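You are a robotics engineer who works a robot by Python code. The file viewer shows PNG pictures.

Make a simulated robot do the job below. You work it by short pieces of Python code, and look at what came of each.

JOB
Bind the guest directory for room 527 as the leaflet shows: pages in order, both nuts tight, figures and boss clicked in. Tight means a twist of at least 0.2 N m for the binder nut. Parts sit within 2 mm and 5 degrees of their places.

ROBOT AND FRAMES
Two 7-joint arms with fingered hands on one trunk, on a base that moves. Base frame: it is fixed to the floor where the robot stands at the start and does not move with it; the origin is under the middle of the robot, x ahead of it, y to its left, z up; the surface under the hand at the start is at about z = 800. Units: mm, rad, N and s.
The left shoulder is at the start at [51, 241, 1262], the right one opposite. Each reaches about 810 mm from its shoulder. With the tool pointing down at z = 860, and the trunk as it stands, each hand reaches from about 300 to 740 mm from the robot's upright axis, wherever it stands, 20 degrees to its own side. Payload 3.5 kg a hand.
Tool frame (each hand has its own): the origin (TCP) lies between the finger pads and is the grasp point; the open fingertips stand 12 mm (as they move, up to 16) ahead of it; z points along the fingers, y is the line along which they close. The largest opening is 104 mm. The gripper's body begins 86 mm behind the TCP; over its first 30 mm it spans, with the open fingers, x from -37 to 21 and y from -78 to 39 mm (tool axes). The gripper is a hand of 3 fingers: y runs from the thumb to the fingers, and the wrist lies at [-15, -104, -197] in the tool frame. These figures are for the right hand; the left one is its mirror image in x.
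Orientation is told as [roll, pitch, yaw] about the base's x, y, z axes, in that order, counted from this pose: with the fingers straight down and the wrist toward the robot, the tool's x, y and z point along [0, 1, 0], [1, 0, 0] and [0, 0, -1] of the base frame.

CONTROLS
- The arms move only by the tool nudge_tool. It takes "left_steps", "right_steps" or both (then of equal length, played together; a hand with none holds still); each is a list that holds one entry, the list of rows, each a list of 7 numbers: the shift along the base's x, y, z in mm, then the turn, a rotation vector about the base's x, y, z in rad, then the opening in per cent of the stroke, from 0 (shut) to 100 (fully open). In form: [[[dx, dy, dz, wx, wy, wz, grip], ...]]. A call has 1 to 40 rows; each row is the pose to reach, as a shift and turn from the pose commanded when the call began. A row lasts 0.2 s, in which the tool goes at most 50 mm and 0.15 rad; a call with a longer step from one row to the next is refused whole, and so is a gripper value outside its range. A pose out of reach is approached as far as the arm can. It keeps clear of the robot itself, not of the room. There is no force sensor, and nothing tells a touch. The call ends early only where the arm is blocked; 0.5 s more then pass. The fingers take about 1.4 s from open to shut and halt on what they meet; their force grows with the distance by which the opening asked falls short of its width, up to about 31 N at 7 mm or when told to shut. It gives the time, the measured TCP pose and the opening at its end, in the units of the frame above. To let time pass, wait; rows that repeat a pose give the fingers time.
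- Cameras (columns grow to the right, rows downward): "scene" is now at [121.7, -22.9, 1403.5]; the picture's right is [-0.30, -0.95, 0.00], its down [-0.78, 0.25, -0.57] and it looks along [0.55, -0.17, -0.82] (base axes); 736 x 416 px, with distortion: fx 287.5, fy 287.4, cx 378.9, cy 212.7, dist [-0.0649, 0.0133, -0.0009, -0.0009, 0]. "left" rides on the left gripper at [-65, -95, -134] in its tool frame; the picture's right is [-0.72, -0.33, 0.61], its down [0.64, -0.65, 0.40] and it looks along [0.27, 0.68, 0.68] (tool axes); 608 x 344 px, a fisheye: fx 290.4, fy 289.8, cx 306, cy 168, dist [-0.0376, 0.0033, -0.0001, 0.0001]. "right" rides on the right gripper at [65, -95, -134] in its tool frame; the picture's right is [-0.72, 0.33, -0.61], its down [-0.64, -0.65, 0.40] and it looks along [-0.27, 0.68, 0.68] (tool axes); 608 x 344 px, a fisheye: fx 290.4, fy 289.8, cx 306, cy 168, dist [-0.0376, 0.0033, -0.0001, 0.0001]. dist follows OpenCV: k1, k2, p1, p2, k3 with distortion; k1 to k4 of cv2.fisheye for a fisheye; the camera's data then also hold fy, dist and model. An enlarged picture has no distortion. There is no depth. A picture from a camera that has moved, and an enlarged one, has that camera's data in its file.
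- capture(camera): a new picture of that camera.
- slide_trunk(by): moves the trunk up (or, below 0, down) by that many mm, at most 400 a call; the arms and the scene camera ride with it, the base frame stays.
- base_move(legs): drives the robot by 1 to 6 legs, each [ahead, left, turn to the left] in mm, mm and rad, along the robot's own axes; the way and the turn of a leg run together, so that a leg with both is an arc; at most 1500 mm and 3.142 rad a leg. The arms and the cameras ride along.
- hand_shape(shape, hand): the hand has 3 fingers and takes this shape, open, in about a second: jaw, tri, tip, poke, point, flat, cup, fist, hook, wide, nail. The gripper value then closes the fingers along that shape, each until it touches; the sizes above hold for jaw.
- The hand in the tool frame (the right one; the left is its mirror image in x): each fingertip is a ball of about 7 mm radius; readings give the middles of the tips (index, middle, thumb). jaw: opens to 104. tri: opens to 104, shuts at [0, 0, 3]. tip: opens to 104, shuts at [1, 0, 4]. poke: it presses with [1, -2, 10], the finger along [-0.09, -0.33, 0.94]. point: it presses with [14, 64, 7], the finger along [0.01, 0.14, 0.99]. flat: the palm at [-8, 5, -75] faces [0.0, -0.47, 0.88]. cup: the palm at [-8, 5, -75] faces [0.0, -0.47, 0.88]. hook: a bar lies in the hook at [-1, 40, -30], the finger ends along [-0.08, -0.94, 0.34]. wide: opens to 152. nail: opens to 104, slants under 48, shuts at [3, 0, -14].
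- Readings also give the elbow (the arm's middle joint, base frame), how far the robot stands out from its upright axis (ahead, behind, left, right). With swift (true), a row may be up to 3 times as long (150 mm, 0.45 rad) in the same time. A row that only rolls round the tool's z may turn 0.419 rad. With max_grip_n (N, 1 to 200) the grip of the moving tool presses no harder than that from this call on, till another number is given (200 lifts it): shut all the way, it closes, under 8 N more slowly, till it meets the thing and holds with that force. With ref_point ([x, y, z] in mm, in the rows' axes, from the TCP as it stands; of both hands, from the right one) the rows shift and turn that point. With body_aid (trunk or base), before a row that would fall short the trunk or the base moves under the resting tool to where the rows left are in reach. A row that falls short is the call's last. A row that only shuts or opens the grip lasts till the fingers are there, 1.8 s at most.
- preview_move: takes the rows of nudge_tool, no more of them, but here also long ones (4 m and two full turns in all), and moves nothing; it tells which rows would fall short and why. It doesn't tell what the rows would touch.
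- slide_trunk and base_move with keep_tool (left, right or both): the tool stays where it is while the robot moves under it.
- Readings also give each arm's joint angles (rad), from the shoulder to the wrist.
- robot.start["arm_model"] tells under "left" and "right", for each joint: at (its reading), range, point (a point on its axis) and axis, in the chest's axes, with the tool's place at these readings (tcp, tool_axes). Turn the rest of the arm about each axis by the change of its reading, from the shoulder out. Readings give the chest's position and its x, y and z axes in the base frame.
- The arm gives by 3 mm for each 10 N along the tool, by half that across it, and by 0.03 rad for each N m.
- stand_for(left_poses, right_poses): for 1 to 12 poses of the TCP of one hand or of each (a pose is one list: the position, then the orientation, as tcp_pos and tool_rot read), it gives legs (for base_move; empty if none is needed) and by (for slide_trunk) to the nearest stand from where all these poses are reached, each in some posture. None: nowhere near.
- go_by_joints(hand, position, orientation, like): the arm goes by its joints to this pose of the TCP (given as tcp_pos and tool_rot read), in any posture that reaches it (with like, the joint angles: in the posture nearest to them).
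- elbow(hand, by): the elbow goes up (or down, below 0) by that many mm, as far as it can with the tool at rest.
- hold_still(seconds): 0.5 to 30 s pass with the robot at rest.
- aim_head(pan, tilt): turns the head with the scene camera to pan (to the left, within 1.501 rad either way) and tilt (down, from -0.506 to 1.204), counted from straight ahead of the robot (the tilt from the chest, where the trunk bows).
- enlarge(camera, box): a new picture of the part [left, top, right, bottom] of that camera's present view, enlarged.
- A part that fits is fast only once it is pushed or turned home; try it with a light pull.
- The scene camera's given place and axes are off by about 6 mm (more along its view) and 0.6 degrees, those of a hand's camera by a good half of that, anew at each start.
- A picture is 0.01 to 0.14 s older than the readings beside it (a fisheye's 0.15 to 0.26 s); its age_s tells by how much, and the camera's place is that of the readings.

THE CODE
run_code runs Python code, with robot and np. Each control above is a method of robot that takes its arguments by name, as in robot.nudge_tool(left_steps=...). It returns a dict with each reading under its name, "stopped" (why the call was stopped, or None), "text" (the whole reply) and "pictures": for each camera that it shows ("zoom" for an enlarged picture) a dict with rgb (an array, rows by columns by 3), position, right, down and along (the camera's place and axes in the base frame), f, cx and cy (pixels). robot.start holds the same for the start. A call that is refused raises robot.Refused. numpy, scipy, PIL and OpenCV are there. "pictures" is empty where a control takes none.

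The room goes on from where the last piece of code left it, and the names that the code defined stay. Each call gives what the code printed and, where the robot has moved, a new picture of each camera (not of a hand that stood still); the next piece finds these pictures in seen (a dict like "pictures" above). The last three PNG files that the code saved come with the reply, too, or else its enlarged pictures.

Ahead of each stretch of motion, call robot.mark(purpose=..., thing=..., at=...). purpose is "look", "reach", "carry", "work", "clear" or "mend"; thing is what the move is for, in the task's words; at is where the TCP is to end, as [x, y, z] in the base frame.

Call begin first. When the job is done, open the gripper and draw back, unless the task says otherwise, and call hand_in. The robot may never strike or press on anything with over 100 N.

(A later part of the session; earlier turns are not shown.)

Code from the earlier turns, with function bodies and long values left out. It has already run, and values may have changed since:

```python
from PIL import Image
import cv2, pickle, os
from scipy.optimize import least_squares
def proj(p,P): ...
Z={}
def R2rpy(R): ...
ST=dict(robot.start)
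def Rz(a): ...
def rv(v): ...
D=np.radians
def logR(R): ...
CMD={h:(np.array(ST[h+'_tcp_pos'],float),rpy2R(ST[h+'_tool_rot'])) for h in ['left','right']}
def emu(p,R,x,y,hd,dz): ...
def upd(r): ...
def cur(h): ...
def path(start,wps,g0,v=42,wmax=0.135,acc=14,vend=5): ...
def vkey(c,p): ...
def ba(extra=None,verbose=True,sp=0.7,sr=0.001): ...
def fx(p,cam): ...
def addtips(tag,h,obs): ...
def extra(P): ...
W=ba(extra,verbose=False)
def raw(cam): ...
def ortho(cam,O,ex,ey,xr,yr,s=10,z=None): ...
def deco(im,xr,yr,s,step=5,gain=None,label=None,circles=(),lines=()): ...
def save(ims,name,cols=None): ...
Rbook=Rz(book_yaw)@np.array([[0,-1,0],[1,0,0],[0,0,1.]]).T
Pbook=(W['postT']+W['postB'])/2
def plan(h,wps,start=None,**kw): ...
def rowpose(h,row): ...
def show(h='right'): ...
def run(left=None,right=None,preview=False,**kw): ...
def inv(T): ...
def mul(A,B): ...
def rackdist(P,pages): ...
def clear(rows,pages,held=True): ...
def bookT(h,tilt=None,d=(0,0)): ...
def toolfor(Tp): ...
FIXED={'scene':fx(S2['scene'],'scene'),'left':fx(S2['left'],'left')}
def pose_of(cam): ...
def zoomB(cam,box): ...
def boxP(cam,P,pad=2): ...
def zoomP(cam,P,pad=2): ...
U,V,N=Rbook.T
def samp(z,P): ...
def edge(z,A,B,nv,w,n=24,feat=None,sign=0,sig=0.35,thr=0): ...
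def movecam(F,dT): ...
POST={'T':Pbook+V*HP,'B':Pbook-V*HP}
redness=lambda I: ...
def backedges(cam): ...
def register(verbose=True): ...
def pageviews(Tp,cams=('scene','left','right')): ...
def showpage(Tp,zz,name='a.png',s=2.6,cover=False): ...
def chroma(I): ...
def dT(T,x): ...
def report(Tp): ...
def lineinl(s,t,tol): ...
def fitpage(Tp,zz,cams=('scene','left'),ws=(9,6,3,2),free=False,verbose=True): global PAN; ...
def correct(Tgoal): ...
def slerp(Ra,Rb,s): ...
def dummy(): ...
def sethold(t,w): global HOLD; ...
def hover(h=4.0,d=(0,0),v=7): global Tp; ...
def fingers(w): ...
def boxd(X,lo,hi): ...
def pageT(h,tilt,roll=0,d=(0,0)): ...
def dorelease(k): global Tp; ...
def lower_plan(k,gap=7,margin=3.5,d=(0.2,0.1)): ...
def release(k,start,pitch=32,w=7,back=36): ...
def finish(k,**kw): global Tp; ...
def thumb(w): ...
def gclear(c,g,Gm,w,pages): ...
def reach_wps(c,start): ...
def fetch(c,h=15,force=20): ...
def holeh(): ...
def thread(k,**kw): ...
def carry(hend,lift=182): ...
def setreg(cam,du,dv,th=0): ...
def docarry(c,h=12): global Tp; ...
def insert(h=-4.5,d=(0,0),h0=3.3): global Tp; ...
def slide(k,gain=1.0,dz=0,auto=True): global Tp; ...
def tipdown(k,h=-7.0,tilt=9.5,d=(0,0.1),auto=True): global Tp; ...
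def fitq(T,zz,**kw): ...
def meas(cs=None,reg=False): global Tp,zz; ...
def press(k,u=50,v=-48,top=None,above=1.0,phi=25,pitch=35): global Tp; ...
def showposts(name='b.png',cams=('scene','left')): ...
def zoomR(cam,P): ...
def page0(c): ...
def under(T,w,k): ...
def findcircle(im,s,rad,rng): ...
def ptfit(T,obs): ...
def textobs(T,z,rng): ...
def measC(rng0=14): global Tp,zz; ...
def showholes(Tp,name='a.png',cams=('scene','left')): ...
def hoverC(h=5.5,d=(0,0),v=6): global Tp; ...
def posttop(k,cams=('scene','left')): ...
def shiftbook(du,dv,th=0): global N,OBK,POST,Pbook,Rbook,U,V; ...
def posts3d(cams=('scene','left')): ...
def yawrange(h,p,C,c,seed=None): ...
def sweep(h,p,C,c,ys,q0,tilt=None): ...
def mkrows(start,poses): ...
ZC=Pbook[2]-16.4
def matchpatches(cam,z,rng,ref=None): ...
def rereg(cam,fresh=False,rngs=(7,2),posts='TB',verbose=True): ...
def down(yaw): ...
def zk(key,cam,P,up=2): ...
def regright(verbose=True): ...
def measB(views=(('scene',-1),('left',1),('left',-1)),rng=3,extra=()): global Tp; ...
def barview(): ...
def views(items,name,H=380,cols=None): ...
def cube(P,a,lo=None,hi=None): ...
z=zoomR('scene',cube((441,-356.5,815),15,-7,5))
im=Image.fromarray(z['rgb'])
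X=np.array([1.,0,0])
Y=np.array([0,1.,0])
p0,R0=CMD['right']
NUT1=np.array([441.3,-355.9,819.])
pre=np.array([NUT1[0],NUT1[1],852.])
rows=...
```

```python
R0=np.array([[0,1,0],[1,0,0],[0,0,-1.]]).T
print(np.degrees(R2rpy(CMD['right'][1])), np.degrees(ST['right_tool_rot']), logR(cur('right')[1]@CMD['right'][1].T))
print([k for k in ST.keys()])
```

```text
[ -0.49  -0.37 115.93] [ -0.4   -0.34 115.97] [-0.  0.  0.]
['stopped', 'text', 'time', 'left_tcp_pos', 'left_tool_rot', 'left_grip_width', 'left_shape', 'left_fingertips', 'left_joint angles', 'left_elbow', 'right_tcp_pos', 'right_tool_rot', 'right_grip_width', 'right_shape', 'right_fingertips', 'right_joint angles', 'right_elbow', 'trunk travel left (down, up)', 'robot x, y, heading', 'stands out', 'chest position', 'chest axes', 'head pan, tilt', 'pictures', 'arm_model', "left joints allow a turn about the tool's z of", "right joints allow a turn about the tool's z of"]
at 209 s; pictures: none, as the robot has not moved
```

```python
pa,Ra=CMD['right']
rows=plan('right',[dict(p=pa+[0,-5,42],R=Ra,g=36,r=30),dict(p=pre+[0,8,42],R=down(170),g=38,r=35),dict(p=pre,R=down(170),g=38,v=20)])
print(np.round(np.array(rows)[[0,1,2,-3,-2,-1]],2))
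if run(right=rows,preview=True):
    robot.mark(purpose='reach',thing='first binder nut',at=[float(x) for x in pre])
    r=run(right=rows)
    print(ST['right_fingertips'],ST["right joints allow a turn about the tool's z of"])
    X=np.array([1.,0,0]);Y=np.array([0,1.,0])
    ims=[]
    for c in ('right','scene'):
        ims.append(deco(ortho(c,NUT1,X,Y,(-40,40),(-40,40),9,zoomR(c,cube(NUT1,35,-5,5))),(-40,40),(-40,40),9,5,circles=[(0,0,12.7)],label=c))
    save(ims,'a.png')
```

```text
[[   0.     -1.33   11.18    0.      0.      0.     36.  ]
 [  -0.23   -7.31   34.19   -0.      0.      0.01   36.02]
 [  -2.64  -41.55   41.8    -0.      0.      0.08   36.17]
 [ -30.53 -429.67   28.25   -0.01    0.      0.94   37.99]
 [ -30.64 -434.85    8.76   -0.01    0.      0.94   38.  ]
 [ -30.64 -436.96   -2.3    -0.01    0.      0.94   38.  ]]
15 rows; every row is in reach
right t 212.0 tcp [ 441.4 -355.9  851.2] err [ 0.1  0.  -0.8] mrad [5. 1. 3.] w 39.5 q [ 0.57  1.55 -1.25  1.93  1.9  -1.18 -2.23] elb [432.3, -532.5, 1235.0] chestz 1263.7 stop None
[[6.0, 26.0, 3.9], [-11.3, 27.3, 3.6], [-0.1, -26.1, 2.5]] [2.967, -1.92]
at 212 s; pictures: scene, right, a.png
```

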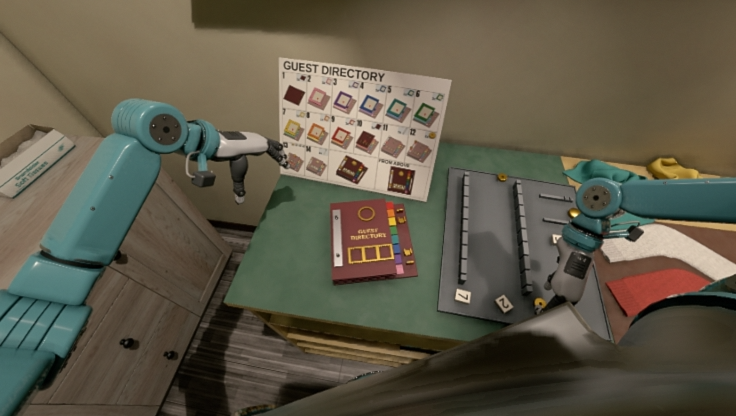

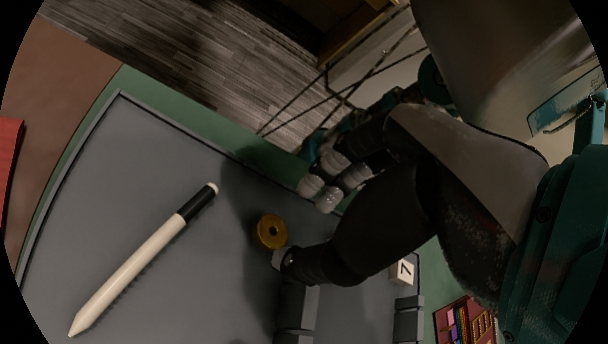

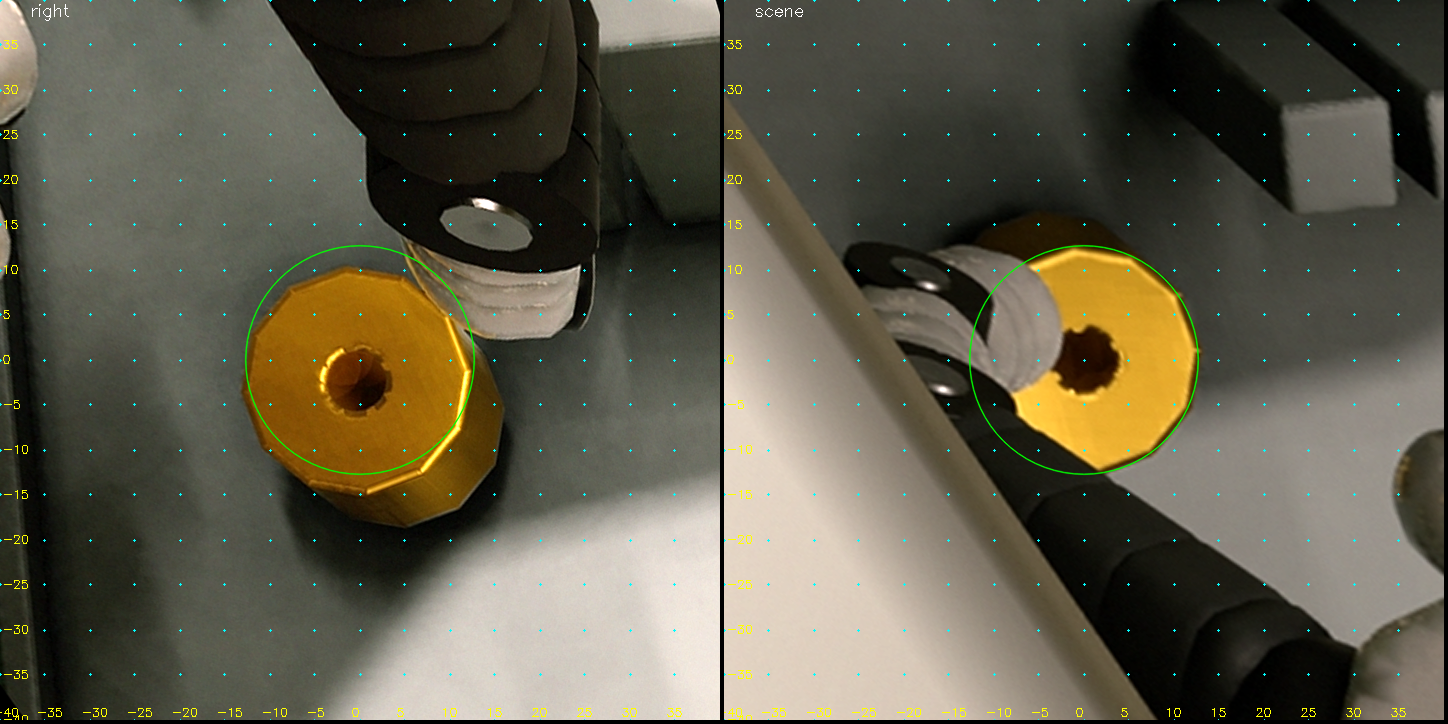

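```python
Rg=down(170); tgt=np.array([440.5,-357.7,820.6])+Rg[:,0]*1.0
robot.mark(purpose='reach',thing='first binder nut',at=[float(x) for x in tgt])
rows=plan('right',[dict(p=tgt,R=Rg,g=34,v=12)],vend=3,acc=6)
r=run(right=rows)
def handview(name='a.png',P=None,a=26):
    p,R=cur('right'); z=zoomR('right',cube(p+R[:,2]*4 if P is None else P,a,-8,8)); im=Image.fromarray(z['rgb']); s=900/im.height; im=np.array(im.resize((int(im.width*s),900),Image.LANCZOS)).astype(float); im=np.clip(im*min(235/np.percentile(im,99),3),0,255).astype(np.uint8).copy()
    for t in ST['right_fingertips']:
        c=p+R@np.array(t); uv=(proj(z,[c])[0]+.5)*s-.5; rr=7*z['f']*s/((c-z['position'])@z['along']); cv2.circle(im,(int(uv[0]),int(uv[1])),int(rr),(0,255,0),1,cv2.LINE_AA)
    Image.fromarray(im).save(name); return z
z=handview(); print(ST['right_fingertips'])
```

```text
right t 213.3 tcp [ 440.1 -359.3  819.9] err [-0.23 -0.62 -0.7 ] mrad [ 5. -1.  1.] w 35.6 q [ 0.53  1.48 -1.28  1.85  1.87 -1.13 -2.27] elb [433.6, -528.2, 1216.2] chestz 1263.7 stop None
[[6.4, 24.3, 4.1], [-10.8, 24.9, 2.9], [-0.3, -25.5, 2.9]]
at 213 s; pictures: scene, right, a.png
```

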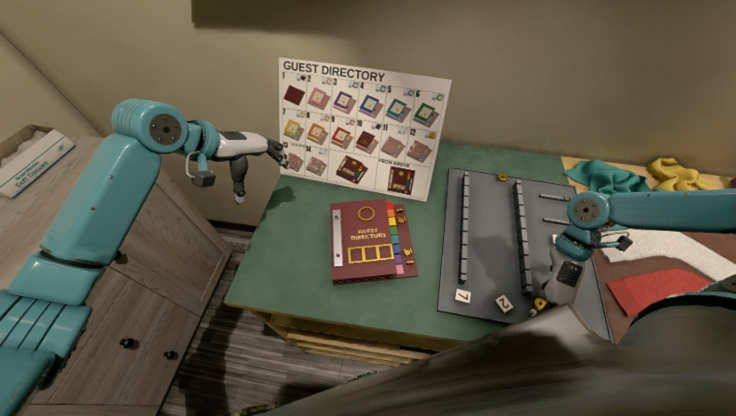

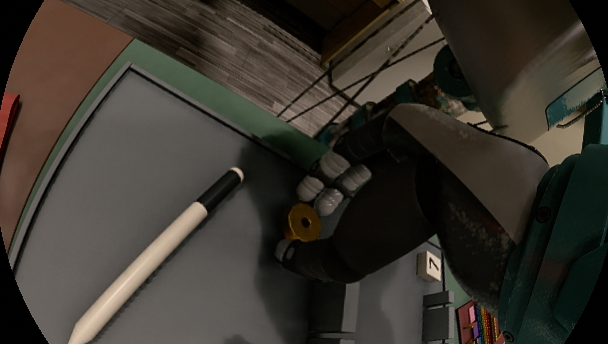

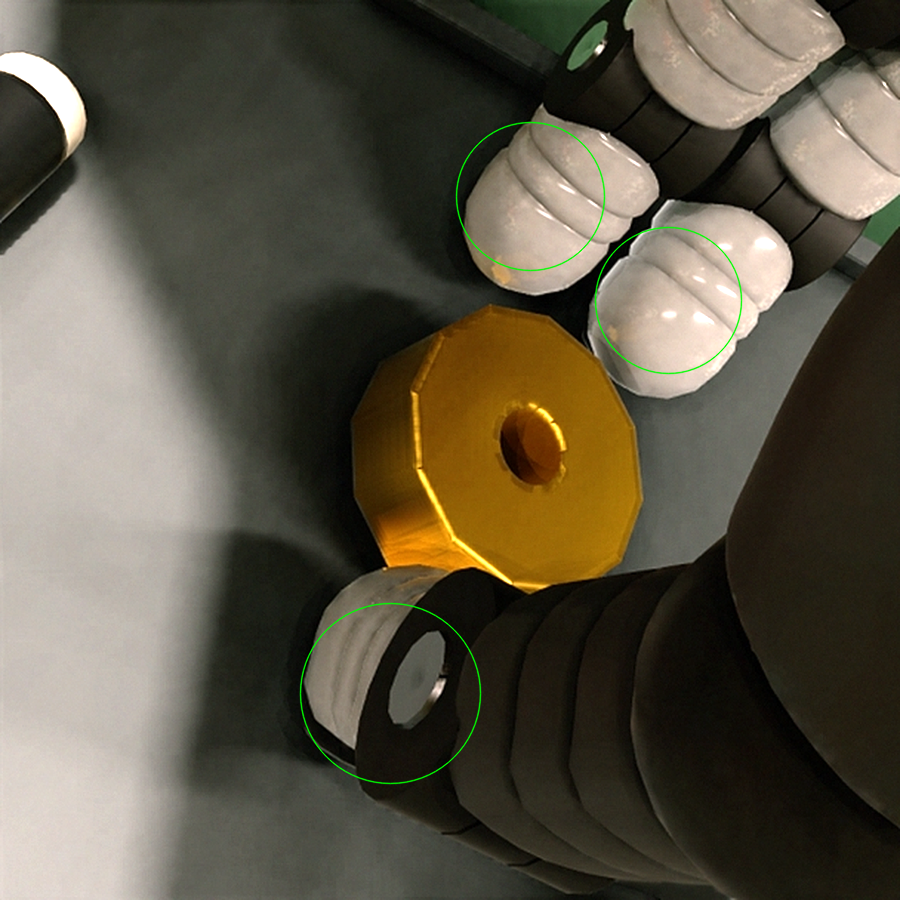

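```python
r=run(right=[[0,0,0,0,0,0,0]],max_grip_n=10)
z=handview(); print(ST['right_fingertips'])
def edgefit(T,segs,pics,rngs=(2.5,1.2,0.6),prior=(5,5,5,0.1,0.1,0.3),mask=None,show=None,step=0.7,verbose=True,thr=0.25):
    """segs(T,campos)->list of (a,b) 3D model segments (part frame) that may be visible; pics: zoom pictures with poses"""
    from scipy.ndimage import map_coordinates
    T0=T; G=[]
    for z in pics:
        sc=z['f']/((T[0]-z['position'])@z['along']); G.append((cv2.GaussianBlur(np.log(z['rgb'].astype(np.float32)+8),(0,0),max(0.10*sc,0.8)),sc))
    for rng in rngs:
      for it in range(2):
        obs=[]
        for z,(I,sc) in zip(pics,G):
            M=[];Dd=[]
            for a,b in segs(T,z['position']):
                a=np.array(a,float);b=np.array(b,float); n=max(int(np.linalg.norm(b-a)/step),1)
                for s in (np.arange(n)+.5)/n: M.append(a+(b-a)*s); Dd.append((b-a)/np.linalg.norm(b-a))
            M=np.array(M);Dd=np.array(Dd); P=T[0]+M@T[1].T; uv=proj(z,P); t=proj(z,P+0.1*Dd@T[1].T)-uv; t/=np.linalg.norm(t,axis=1)[:,None]; nn=np.c_[-t[:,1],t[:,0]]
            ss=np.arange(-rng*sc-1,rng*sc+1.01,0.5); Q=uv[:,None,:]+ss[None,:,None]*nn[:,None,:]
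            val=np.stack([np.mean([map_coordinates(I[...,c],[Q[...,1]+k*t[:,1:2],Q[...,0]+k*t[:,0:1]],order=1,mode='nearest') for k in(-0.25*sc,0,0.25*sc)],0) for c in range(3)],-1)
            g=np.linalg.norm(val[:,2:]-val[:,:-2],axis=2)*sc; s2=ss[1:-1]; gw=g*np.exp(-0.5*(s2/(rng*sc))**2)[None]
            j=gw.argmax(1); gm=g[np.arange(len(j)),j]; ok=(gm>thr)&(j>0)&(j<len(s2)-1)&(uv>2).all(1)&(uv[:,0]<I.shape[1]-2)&(uv[:,1]<I.shape[0]-2)
            if mask: ok&=mask(z,P)
            obs.append((z,M[ok],(uv+s2[j][:,None]*nn)[ok],nn[ok],sc))
        def f(x):
            T1=(T0[0]+T0[1]@x[:3],T0[1]@rv(x[3:]))
            return np.r_[np.concatenate([((proj(z,T1[0]+M@T1[1].T)-q)*nn).sum(1)/sc/0.12 for z,M,q,nn,sc in obs if len(M)]),x/np.array(prior)*2]
        x0=np.r_[T0[1].T@(T[0]-T0[0]),logR(T0[1].T@T[1])]
        s=least_squares(f,x0,loss='cauchy',f_scale=max(rng*2.0,1),x_scale=[1,1,1,.05,.05,.05]); T=(T0[0]+T0[1]@s.x[:3],T0[1]@rv(s.x[3:]))
    res=s.fun[:-6]*0.12
    if verbose: print('edgefit n',[len(o[1]) for o in obs],'inl',round(float(np.mean(np.abs(res)<0.2)),2),'med',round(float(np.median(np.abs(res))),3))
    if show:
        ims=[]
        for z,M,q,nn,sc in obs:
            k=min(620/z['rgb'].shape[0],1900/len(obs)/z['rgb'].shape[1]); im=cv2.resize(z['rgb'],None,fx=k,fy=k,interpolation=cv2.INTER_CUBIC).astype(float); im=np.clip(im*min(235/np.percentile(im,99),3),0,255).astype(np.uint8)
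            for a,b in segs(T,z['position']):
                e=((proj(z,T[0]+np.array([a,b],float)@T[1].T)+.5)*k-.5)*16; cv2.line(im,tuple(int(x) for x in e[0]),tuple(int(x) for x in e[1]),(0,255,0),1,cv2.LINE_AA,4)
            ims.append(im)
        save(ims,show)
    return T
NR,NH=12.7,9.0
def nutsegs(T,c):
    # part frame: origin middle of top face, z up, a corner on +x
    cl=T[1].T@(np.array(c)-T[0]); out=[]; C=[np.array([NR*np.cos(a),NR*np.sin(a),0]) for a in np.arange(13)*np.pi/6]; vis=[((C[i]+C[i+1])/2)[:2]@(cl-(C[i]+C[i+1])/2)[:2]>0 for i in range(12)]
    for i in range(12):
        a,b=C[i]*0.88+C[i+1]*0.12,C[i]*0.12+C[i+1]*0.88
        if vis[i]: out.append((a+[0,0,-NH+0.15],b+[0,0,-NH+0.15])); out.append((a*0.98,b*0.98))
        else: out.append((a+[0,0,-0.15],b+[0,0,-0.15]))
        if vis[i]!=vis[i-1]: out.append((C[i]+[0,0,-1],C[i]+[0,0,-NH+1]))
    return out
def intool(T,h='right'):
    p,R=cur(h); n=R.T@T[1][:,2]; print('in tool',R.T@(T[0]-p),'tilt(deg) about tool x,y',np.round(np.degrees([n[1],-n[0]]),2),'corner dir',round(np.degrees(np.arctan2(T[1][1,0],T[1][0,0])),1))
Tn=(np.array([440.5,-357.7,818.]),Rz(D(5)))
z=zoomR('right',cube(Tn[0],16,-10,2))
Tn=edgefit(Tn,nutsegs,[z],show='b.png'); print(Tn[0]); intool(Tn)
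```

```text
right t 214.6 tcp [ 440.2 -359.3  820. ] err [-0.13 -0.62 -0.6 ] mrad [ 5. -1.  1.] w 19.9 q [ 0.53  1.48 -1.28  1.85  1.87 -1.13 -2.27] elb [433.6, -528.2, 1216.2] chestz 1263.7 stop None
[[5.6, 17.0, 4.5], [-10.7, 15.1, 4.1], [0.0, -18.1, 3.3]]
edgefit n [120] inl 0.8 med 0.047
[ 442.45 -358.07  820.41]
in tool [-1.6 -2.  -0.4] tilt(deg) about tool x,y [-0.19  0.62] corner dir 5.6
at 215 s; pictures: scene, right, a.png, b.png
```

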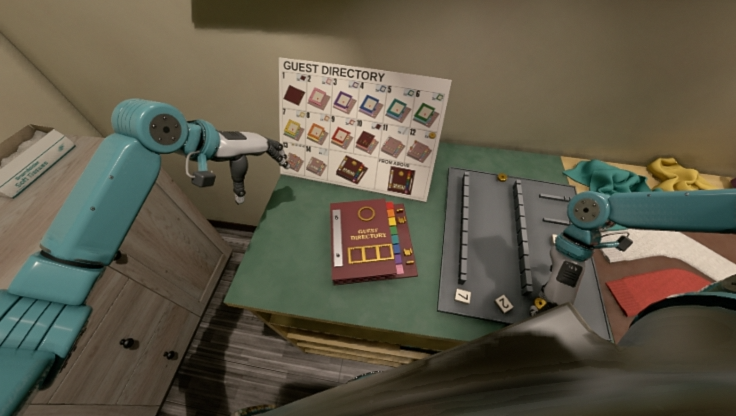

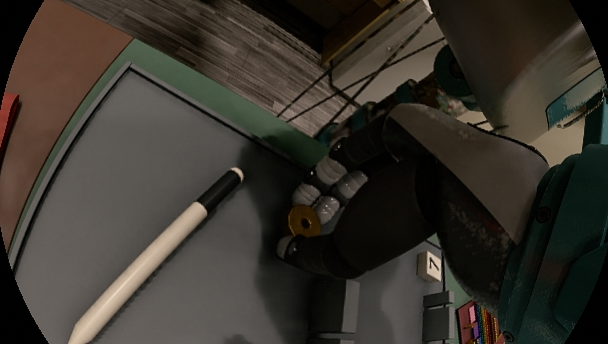

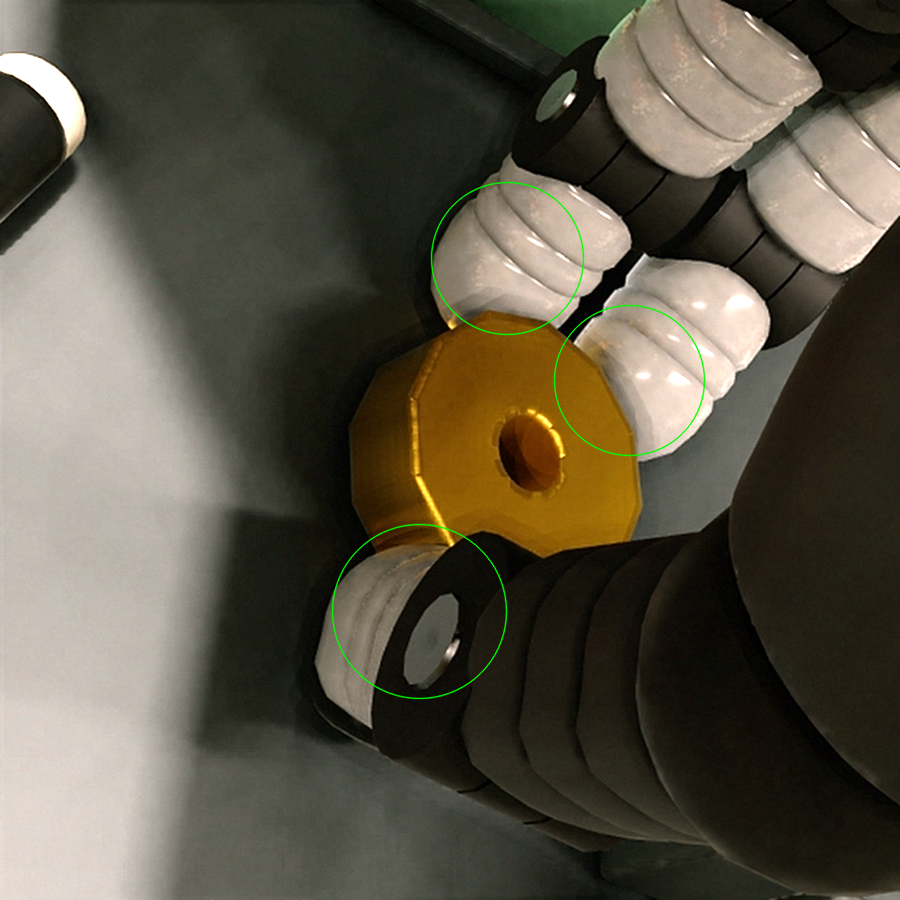

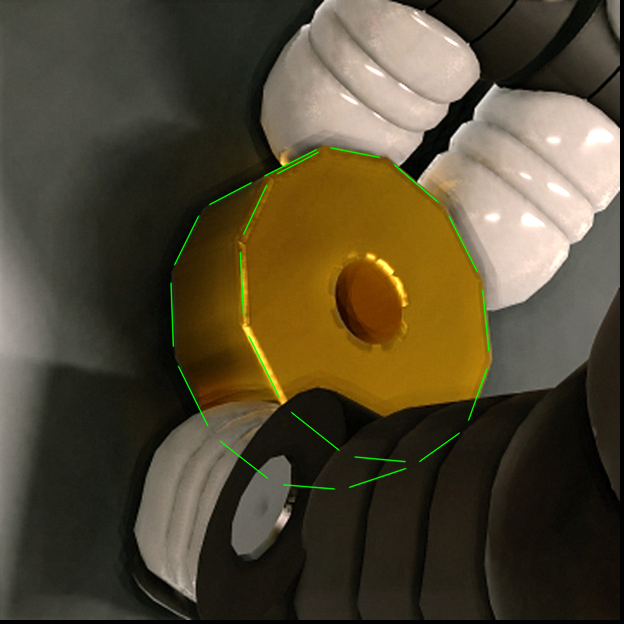

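```python
NR,NH=12.94,9.15
Tn=edgefit(Tn,nutsegs,[z]); intool(Tn)
NT=mul(inv(cur('right')),Tn)      # nut in the tool
pa,Ra=CMD['right']; Rh=down(200)
hov=POST['B']+[0,0,18+NH]-Rh@NT[0]
rows=plan('right',[dict(p=pa+[0,0,16],R=Ra,g=0,v=8,r=1),dict(p=pa+[0,4,75],R=Ra,g=0,r=35),dict(p=hov+[0,-10,18],R=Rh,r=25),dict(p=hov,R=Rh,v=10)],vend=3)
rows.append(rows[-1])
print(np.round(np.array(rows)[:,[0,1,2,5]],2))
if run(right=rows,preview=True):
    robot.mark(purpose='carry',thing='first binder nut',at=[float(x) for x in hov])
    r=run(right=rows)
    Tn=mul(cur('right'),NT)
    views([(c,cube(POST['B'],20,-12,30)) for c in('left','right','scene')],'a.png',520)
```

```text
edgefit n [118] inl 0.82 med 0.05
in tool [-2.16 -1.36  0.26] tilt(deg) about tool x,y [1.93 1.21] corner dir 5.8
[[  0.     0.     6.83   0.  ]
 [  0.     0.    14.64   0.  ]
 [  0.     0.85  28.49   0.  ]
 [ -0.06   3.71  55.46   0.  ]
 [ -1.59  33.92  74.89   0.04]
 [ -3.77  74.84  74.73   0.09]
 [ -5.95 115.77  74.58   0.14]
 [ -8.13 156.69  74.42   0.19]
 [-10.3  197.62  74.27   0.24]
 [-12.48 238.54  74.11   0.29]
 [-14.66 279.47  73.95   0.34]
 [-16.84 320.39  73.8    0.39]
 [-19.01 361.32  73.64   0.44]
 [-21.07 399.95  73.5    0.49]
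 [-22.43 426.23  71.98   0.52]
 [-22.63 435.34  62.31   0.52]
 [-22.63 439.19  55.39   0.52]
 [-22.63 439.19  55.39   0.52]]
18 rows; every row is in reach
right t 218.4 tcp [417.1  80.6 875.7] err [-0.6   0.1  -0.29] mrad [ 4.  0. -3.] w 18.6 q [ 1.15  0.08 -1.33  0.98  1.63 -1.72 -2.  ] elb [460.8, -141.7, 1122.2] chestz 1264.5 stop None
at 218 s; pictures: scene, right, a.png
```

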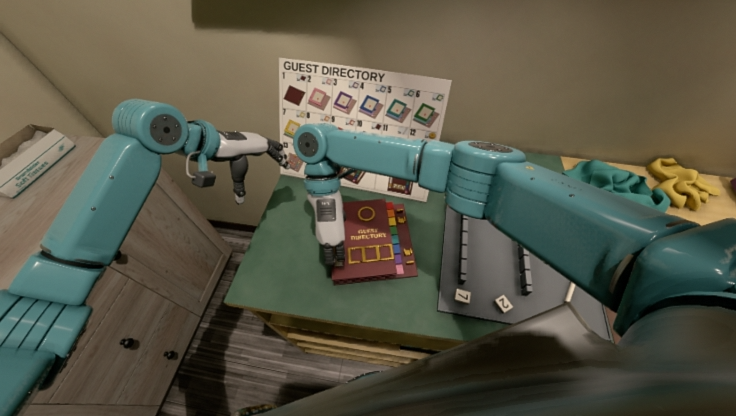

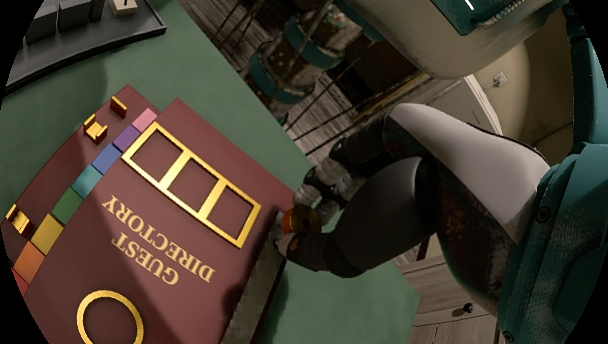

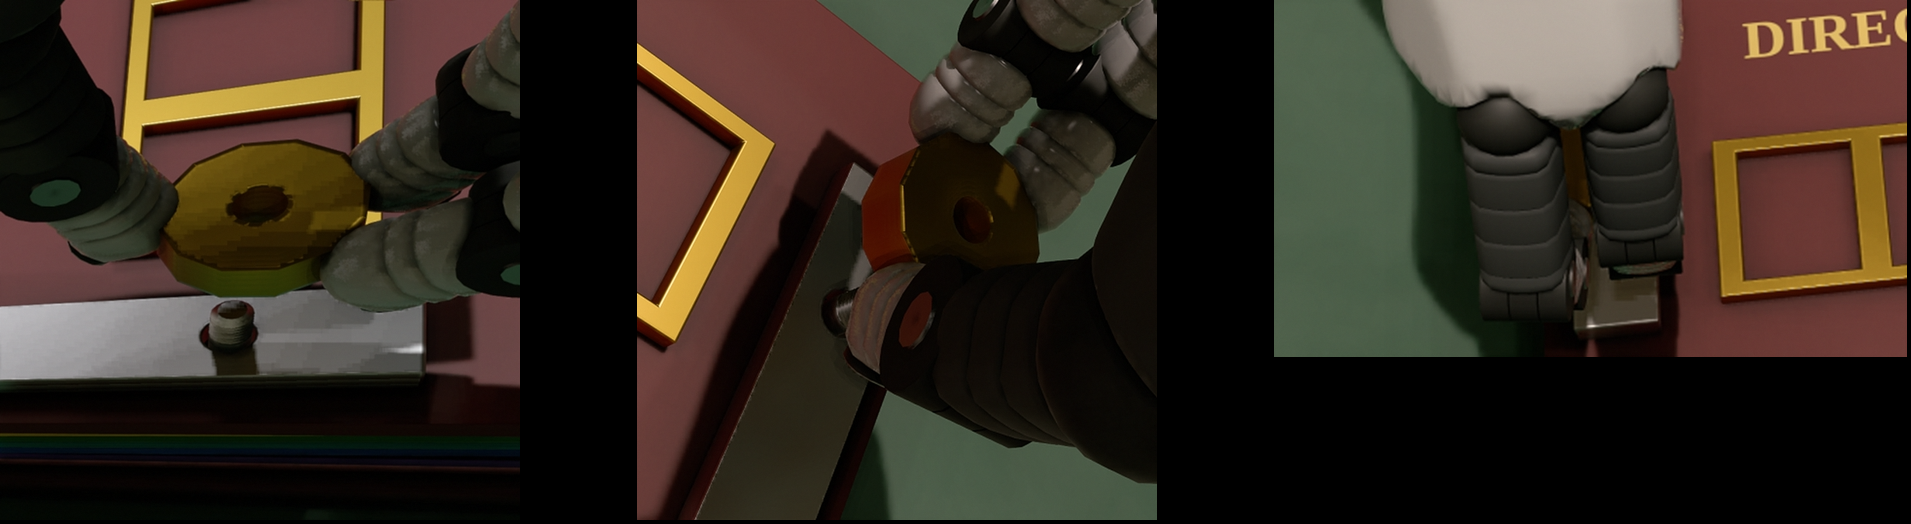

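```python
rereg('left',rngs=(3,2),posts='B')
regright()
for k in 'TB': print(k,posttop(k,('left',)))
Tn=mul(cur('right'),NT)
zl=zoomP('left',cube(Tn[0],16,-10,2)); zr=zoomP('right',cube(Tn[0],16,-10,2))
Tn=edgefit(Tn,nutsegs,[zl,zr],rngs=(4,2,1,0.5),show='b.png')
def nutrep(T,k):
    n=Rbook.T@T[1][:,2]; print('nut top rel. post top',(T[0]-POST[k])@Rbook,'bottom',(T[0]-T[1][:,2]*NH-POST[k])@Rbook,'lean u,v deg',np.round(np.degrees(n[:2]),2),'corner dir',round(np.degrees(np.arctan2(T[1][1,0],T[1][0,0]))%30,1))
nutrep(Tn,'B'); intool(Tn)
for z_ in (zl,zr): nutrep(edgefit(Tn,nutsegs,[z_],rngs=(1,0.5)),'B')
save([deco(ortho(c,np.array([Pbook[0],Pbook[1],ZC+4.3]),U,V,(-15,125),(-80,-20),7),(-15,125),(-80,-20),7,10,label=c) for c in ('left','right')],'a.png',1)
```

```text
left 5 shift [ 0.25 -0.54] corr [-0.31 -0.63  0.81] [-0.74 -0.06  2.34] res [0.03 0.21 0.25 0.1  0.03]
left 5 shift [0.16 0.06] corr [ 0.01 -0.35 -0.04] [-0.93 -0.12  0.81] res [0.02 0.22 0.37 0.19 0.04]
right 5 shift [-5.14  2.08] corr [-1.52 -4.68 -3.14] res [0.93 1.09 0.1  0.3  0.61]
right 5 shift [-0.21 -0.02] corr [ 0.09 -0.22 -0.59] res [0.72 0.86 0.11 0.32 0.75]
T [(np.float64(-0.12), np.float64(-0.12))]
B [(np.float64(-0.08), np.float64(-0.02))]
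edgefit n [129, 125] inl 0.76 med 0.085
nut top rel. post top [ 3.79 -2.33 27.19] bottom [ 4.18 -2.39 18.05] lean u,v deg [-2.43  0.34] corner dir 4.3
in tool [ 2.04  0.24 -0.07] tilt(deg) about tool x,y [-0.26  2.67] corner dir 34.3
edgefit n [131] inl 0.79 med 0.046
nut top rel. post top [ 4.4  -2.38 26.25] bottom [ 4.84 -2.34 17.11] lean u,v deg [-2.8 -0.2] corner dir 3.7
edgefit n [120] inl 0.73 med 0.104
nut top rel. post top [ 4.79 -1.44 28.83] bottom [ 4.99 -1.18 19.68] lean u,v deg [-1.29 -1.67] corner dir 6.2
at 218 s; pictures: b.png, a.png
```

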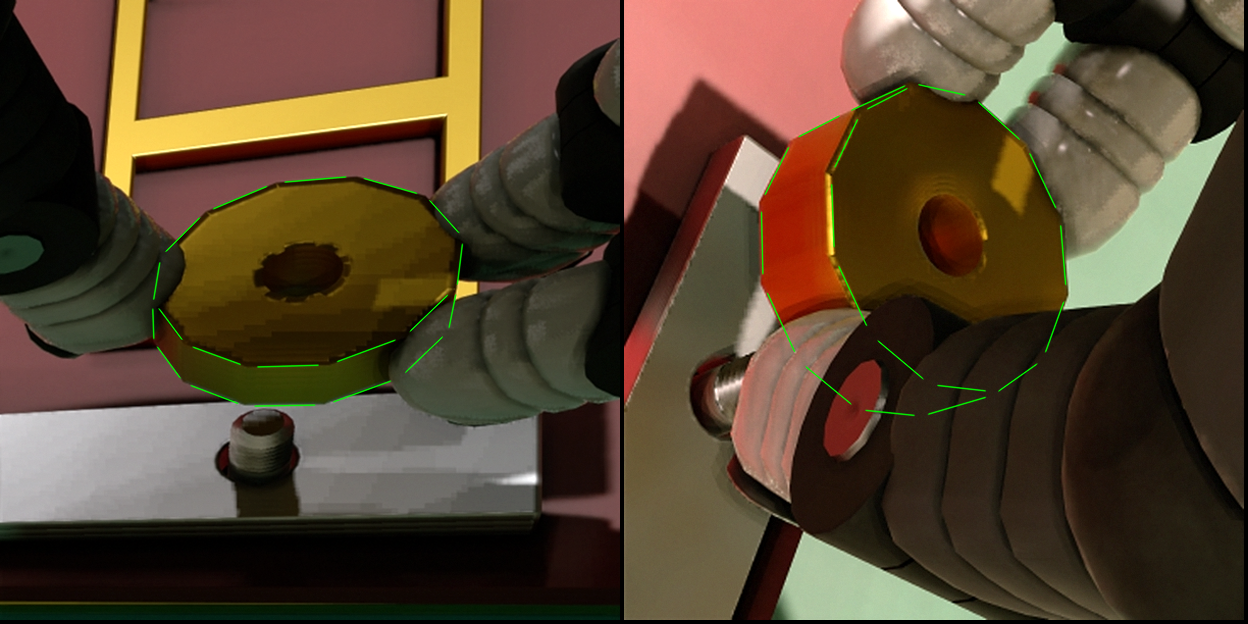

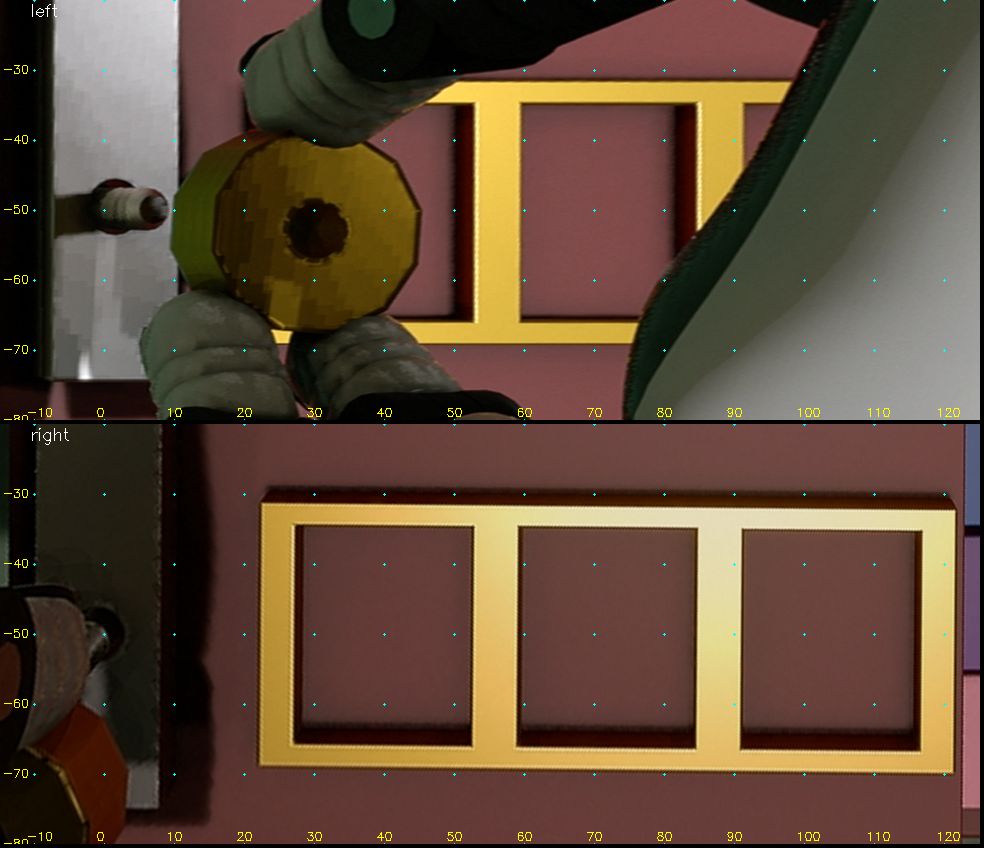

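```python
Tn=(Tn[0]+U*0.25,Tn[1])
def nutgoal(k,hb,T=None):
    T=T or Tn; yaw=np.arctan2(T[1][1,0],T[1][0,0]); return (POST[k]+[0,0,hb+NH],Rz(yaw))
NTc=mul(inv(CMD['right']),Tn)    # nut in the commanded tool frame (book-registered)
G=mul(nutgoal('B',2.5),inv(NTc)); print(G[0],np.degrees(R2rpy(G[1])))
robot.mark(purpose='carry',thing='first binder nut',at=[float(x) for x in G[0]])
rows=plan('right',[dict(p=G[0],R=G[1],v=6)],vend=2,acc=4); rows.append(rows[-1]); print(len(rows))
r=run(right=rows)
FIXED.pop('right',None)
Tn=mul(CMD['right'],NTc)
regright()
zl=zoomP('left',cube(Tn[0],16,-12,2)); zr=zoomP('right',cube(Tn[0],16,-12,2))
Tn=edgefit(Tn,nutsegs,[zl,zr],rngs=(2,1,0.5),show='b.png'); nutrep(Tn,'B')
nutrep(edgefit(Tn,nutsegs,[zl],rngs=(1,0.5)),'B')
```

```text
[418.28  85.12 860.54] [  -2.45    0.21 -160.02]
5
right t 219.5 tcp [419.   85.3 860.2] err [ 0.72  0.18 -0.34] mrad [1. 1. 3.] w 18.6 q [ 1.13  0.07 -1.33  0.93  1.62 -1.69 -2.08] elb [454.3, -141.2, 1119.2] chestz 1264.5 stop None
right 5 shift [-2.94  2.87] corr [ 0.2  -3.53 -1.87] res [0.92 1.11 0.1  0.34 0.64]
right 5 shift [-0.22  0.06] corr [ 0.11 -0.2  -0.57] res [0.71 0.89 0.06 0.35 0.73]
edgefit n [131, 117] inl 0.73 med 0.082
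nut top rel. post top [-0.07  0.19 13.2 ] bottom [0.12 0.32 4.06] lean u,v deg [-1.2  -0.77] corner dir 4.7
edgefit n [131] inl 0.75 med 0.05
nut top rel. post top [ 0.64  0.15 11.97] bottom [0.97 0.31 2.82] lean u,v deg [-2.07 -1.  ] corner dir 4.1
at 220 s; pictures: scene, right, b.png
```

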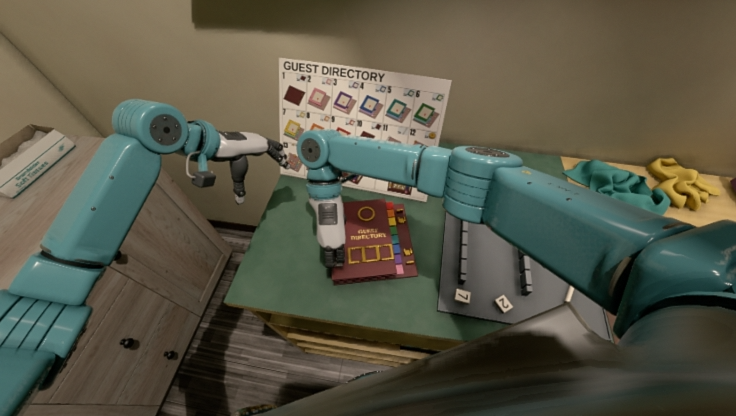

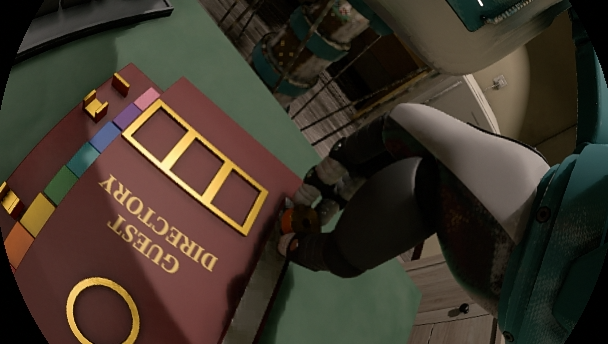

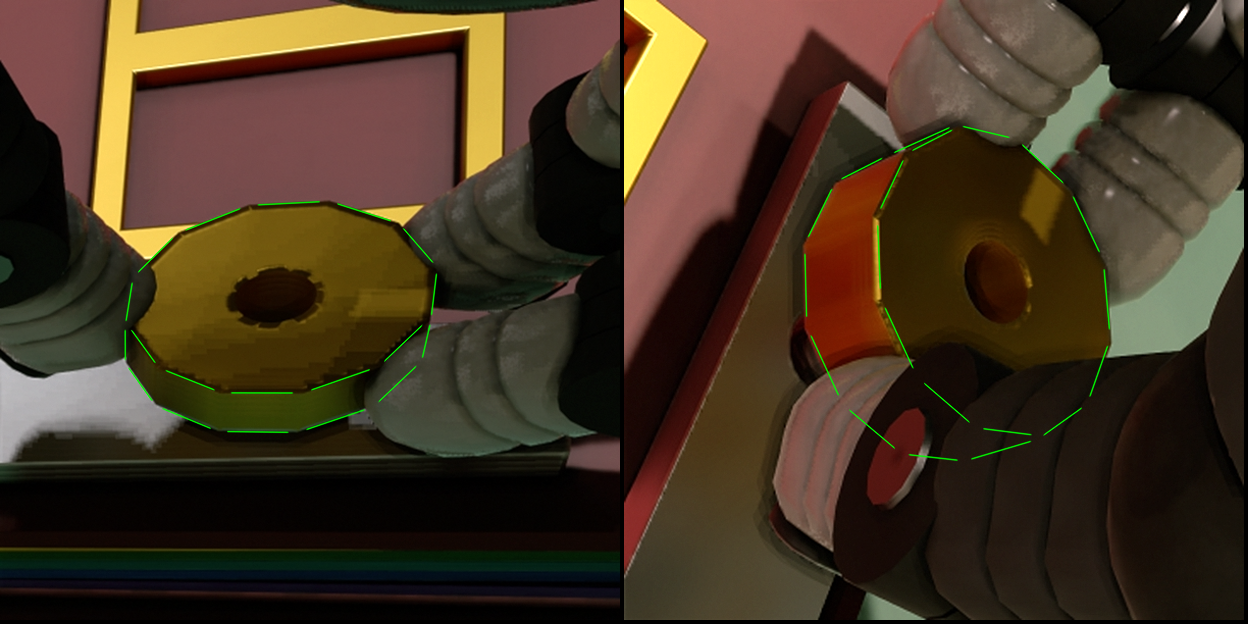

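```python
pa,Ra=CMD['right']; NTc=mul(inv(CMD['right']),Tn)
d=-U*0.4-V*0.3
robot.mark(purpose='carry',thing='first binder nut',at=[float(x) for x in pa+d+[0,0,-7]])
r=run(right=mkrows(CMD['right'],[(pa+d+[0,0,-h],Ra,0) for h in (2,4,5.6,7,7)]))
def measnut(k,cams=('left','right'),rngs=(2,1,0.5),show='b.png',reg=True):
    global Tn
    if 'right' in cams and reg: regright(False)
    zs_=[zoomP(c,cube(Tn[0],16,-12,2)) for c in cams]
    Tn=edgefit(Tn,nutsegs,zs_,rngs=rngs,show=show); nutrep(Tn,k)
    if len(cams)>1: nutrep(edgefit(Tn,nutsegs,zs_[:1],rngs=(1,0.5),verbose=False),k)
Tn=mul(CMD['right'],NTc); Tn=(Tn[0]+[0,0,0.7],Tn[1]); measnut('B'); print(ST['right_fingertips'])
```

```text
right t 220.7 tcp [418.5  84.5 854.2] err [ 0.65 -0.87  0.66] mrad [1. 0. 4.] w 20.3 q [ 1.13  0.06 -1.33  0.91  1.61 -1.68 -2.09] elb [452.2, -139.9, 1115.2] chestz 1264.6 stop None
edgefit n [130, 115] inl 0.7 med 0.118
nut top rel. post top [-0.49  0.25  7.46] bottom [-0.62  0.61 -1.68] lean u,v deg [ 0.8  -2.24] corner dir 5.9
nut top rel. post top [0.03 0.16 6.56] bottom [ 0.02  0.56 -2.58] lean u,v deg [ 0.03 -2.47] corner dir 6.4
[[5.7, 16.2, 3.7], [-10.7, 14.6, 2.9], [-0.9, -17.4, 3.2]]
at 221 s; pictures: scene, right, b.png
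```

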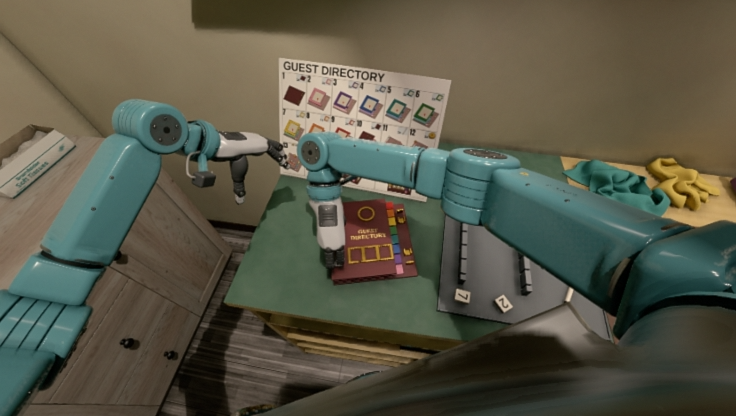

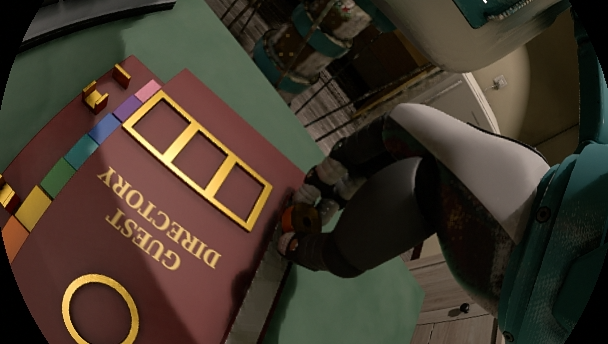

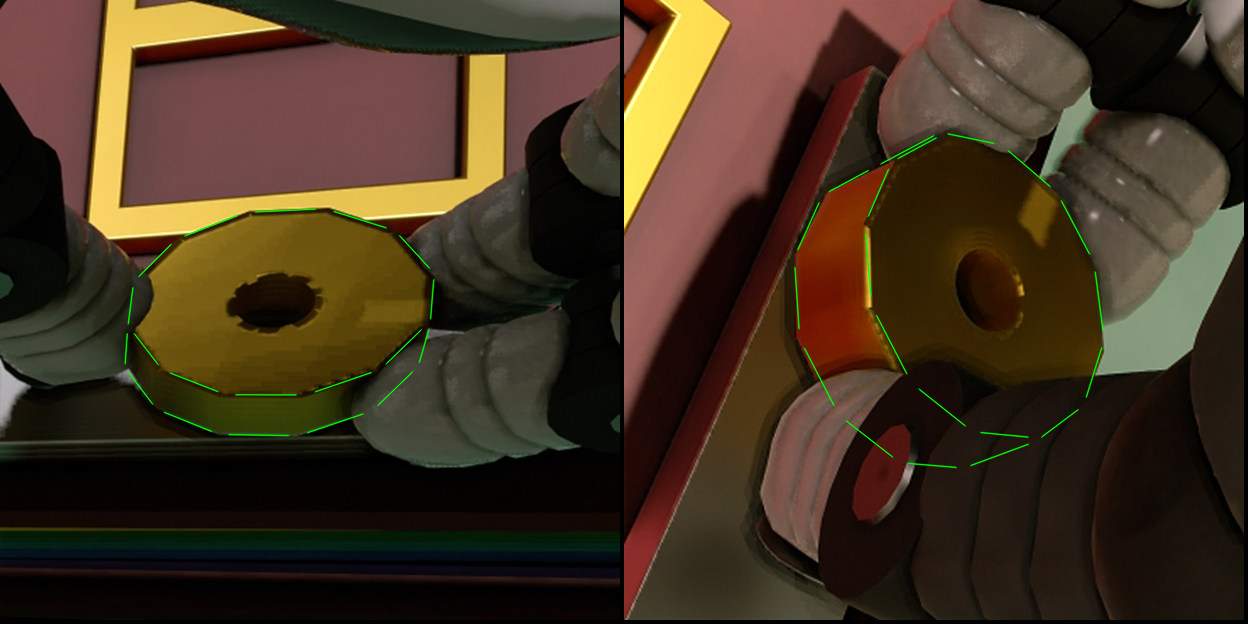

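```python
CEN=np.array([-0.9,0,4.5])
pa,Ra=CMD['right']; AX=pa+Ra@CEN; print(AX,POST['B'])
poses=[]; angs=np.cumsum([3,6,8,8,8,8,8,8,8,8,8,6,3])
for i,a in enumerate(angs):
    Rt=rv(-U*D(1.8)*min((i+1)/6,1))@Ra      # lean the top toward +v
    Rr=Rz(D(-a))@Rt; poses.append((AX+[0,0,-a/360*1.0]-Rr@CEN,Rr,0))
print('lean check',Rbook.T@(rv(-U*D(1.8))@np.array([0,0,1.])))
poses.append(poses[-1])
rows=mkrows(CMD['right'],poses)
NTc=mul(inv(CMD['right']),Tn)
if run(right=rows,preview=True):
    robot.mark(purpose='work',thing='first binder nut',at=[float(x) for x in poses[-1][0]])
    r=run(right=rows)
    FIXED.pop('right',None)
    Tn=(Tn[0]+[0,0,-0.3],Rz(D(-90))@Rz(np.arctan2(Tn[1][1,0],Tn[1][0,0])))
    for k in 'TB': print(k,posttop(k))
    measnut('B',cams=('scene','left'))
```

```text
[417.49  86.4  849.08] [418.24  83.   848.58]
lean check [-0.    0.03  1.  ]
14 rows; every row is in reach
right t 223.6 tcp [417.1  85.2 855.9] err [ 0.58 -0.72  2.61] mrad [ 4. -4.  5.] w 19.0 q [ 0.8   0.52 -1.18  1.75  1.   -0.93 -0.32] elb [467.6, -294.2, 1062.5] chestz 1264.3 stop None
T [(np.float64(1.23), np.float64(-0.12)), (np.float64(-0.38), np.float64(0.12))]
B [(np.float64(-0.18), np.float64(0.42)), (np.float64(0.57), np.float64(-2.92))]
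edgefit n [139, 81] inl 0.7 med 0.102
nut top rel. post top [-0.25  1.26  5.15] bottom [-0.55  1.32 -3.99] lean u,v deg [ 1.88 -0.35] corner dir 10.4
nut top rel. post top [-0.28  1.1   5.49] bottom [-0.35  1.16 -3.66] lean u,v deg [ 0.46 -0.38] corner dir 8.0
at 224 s; pictures: scene, right, b.png
```

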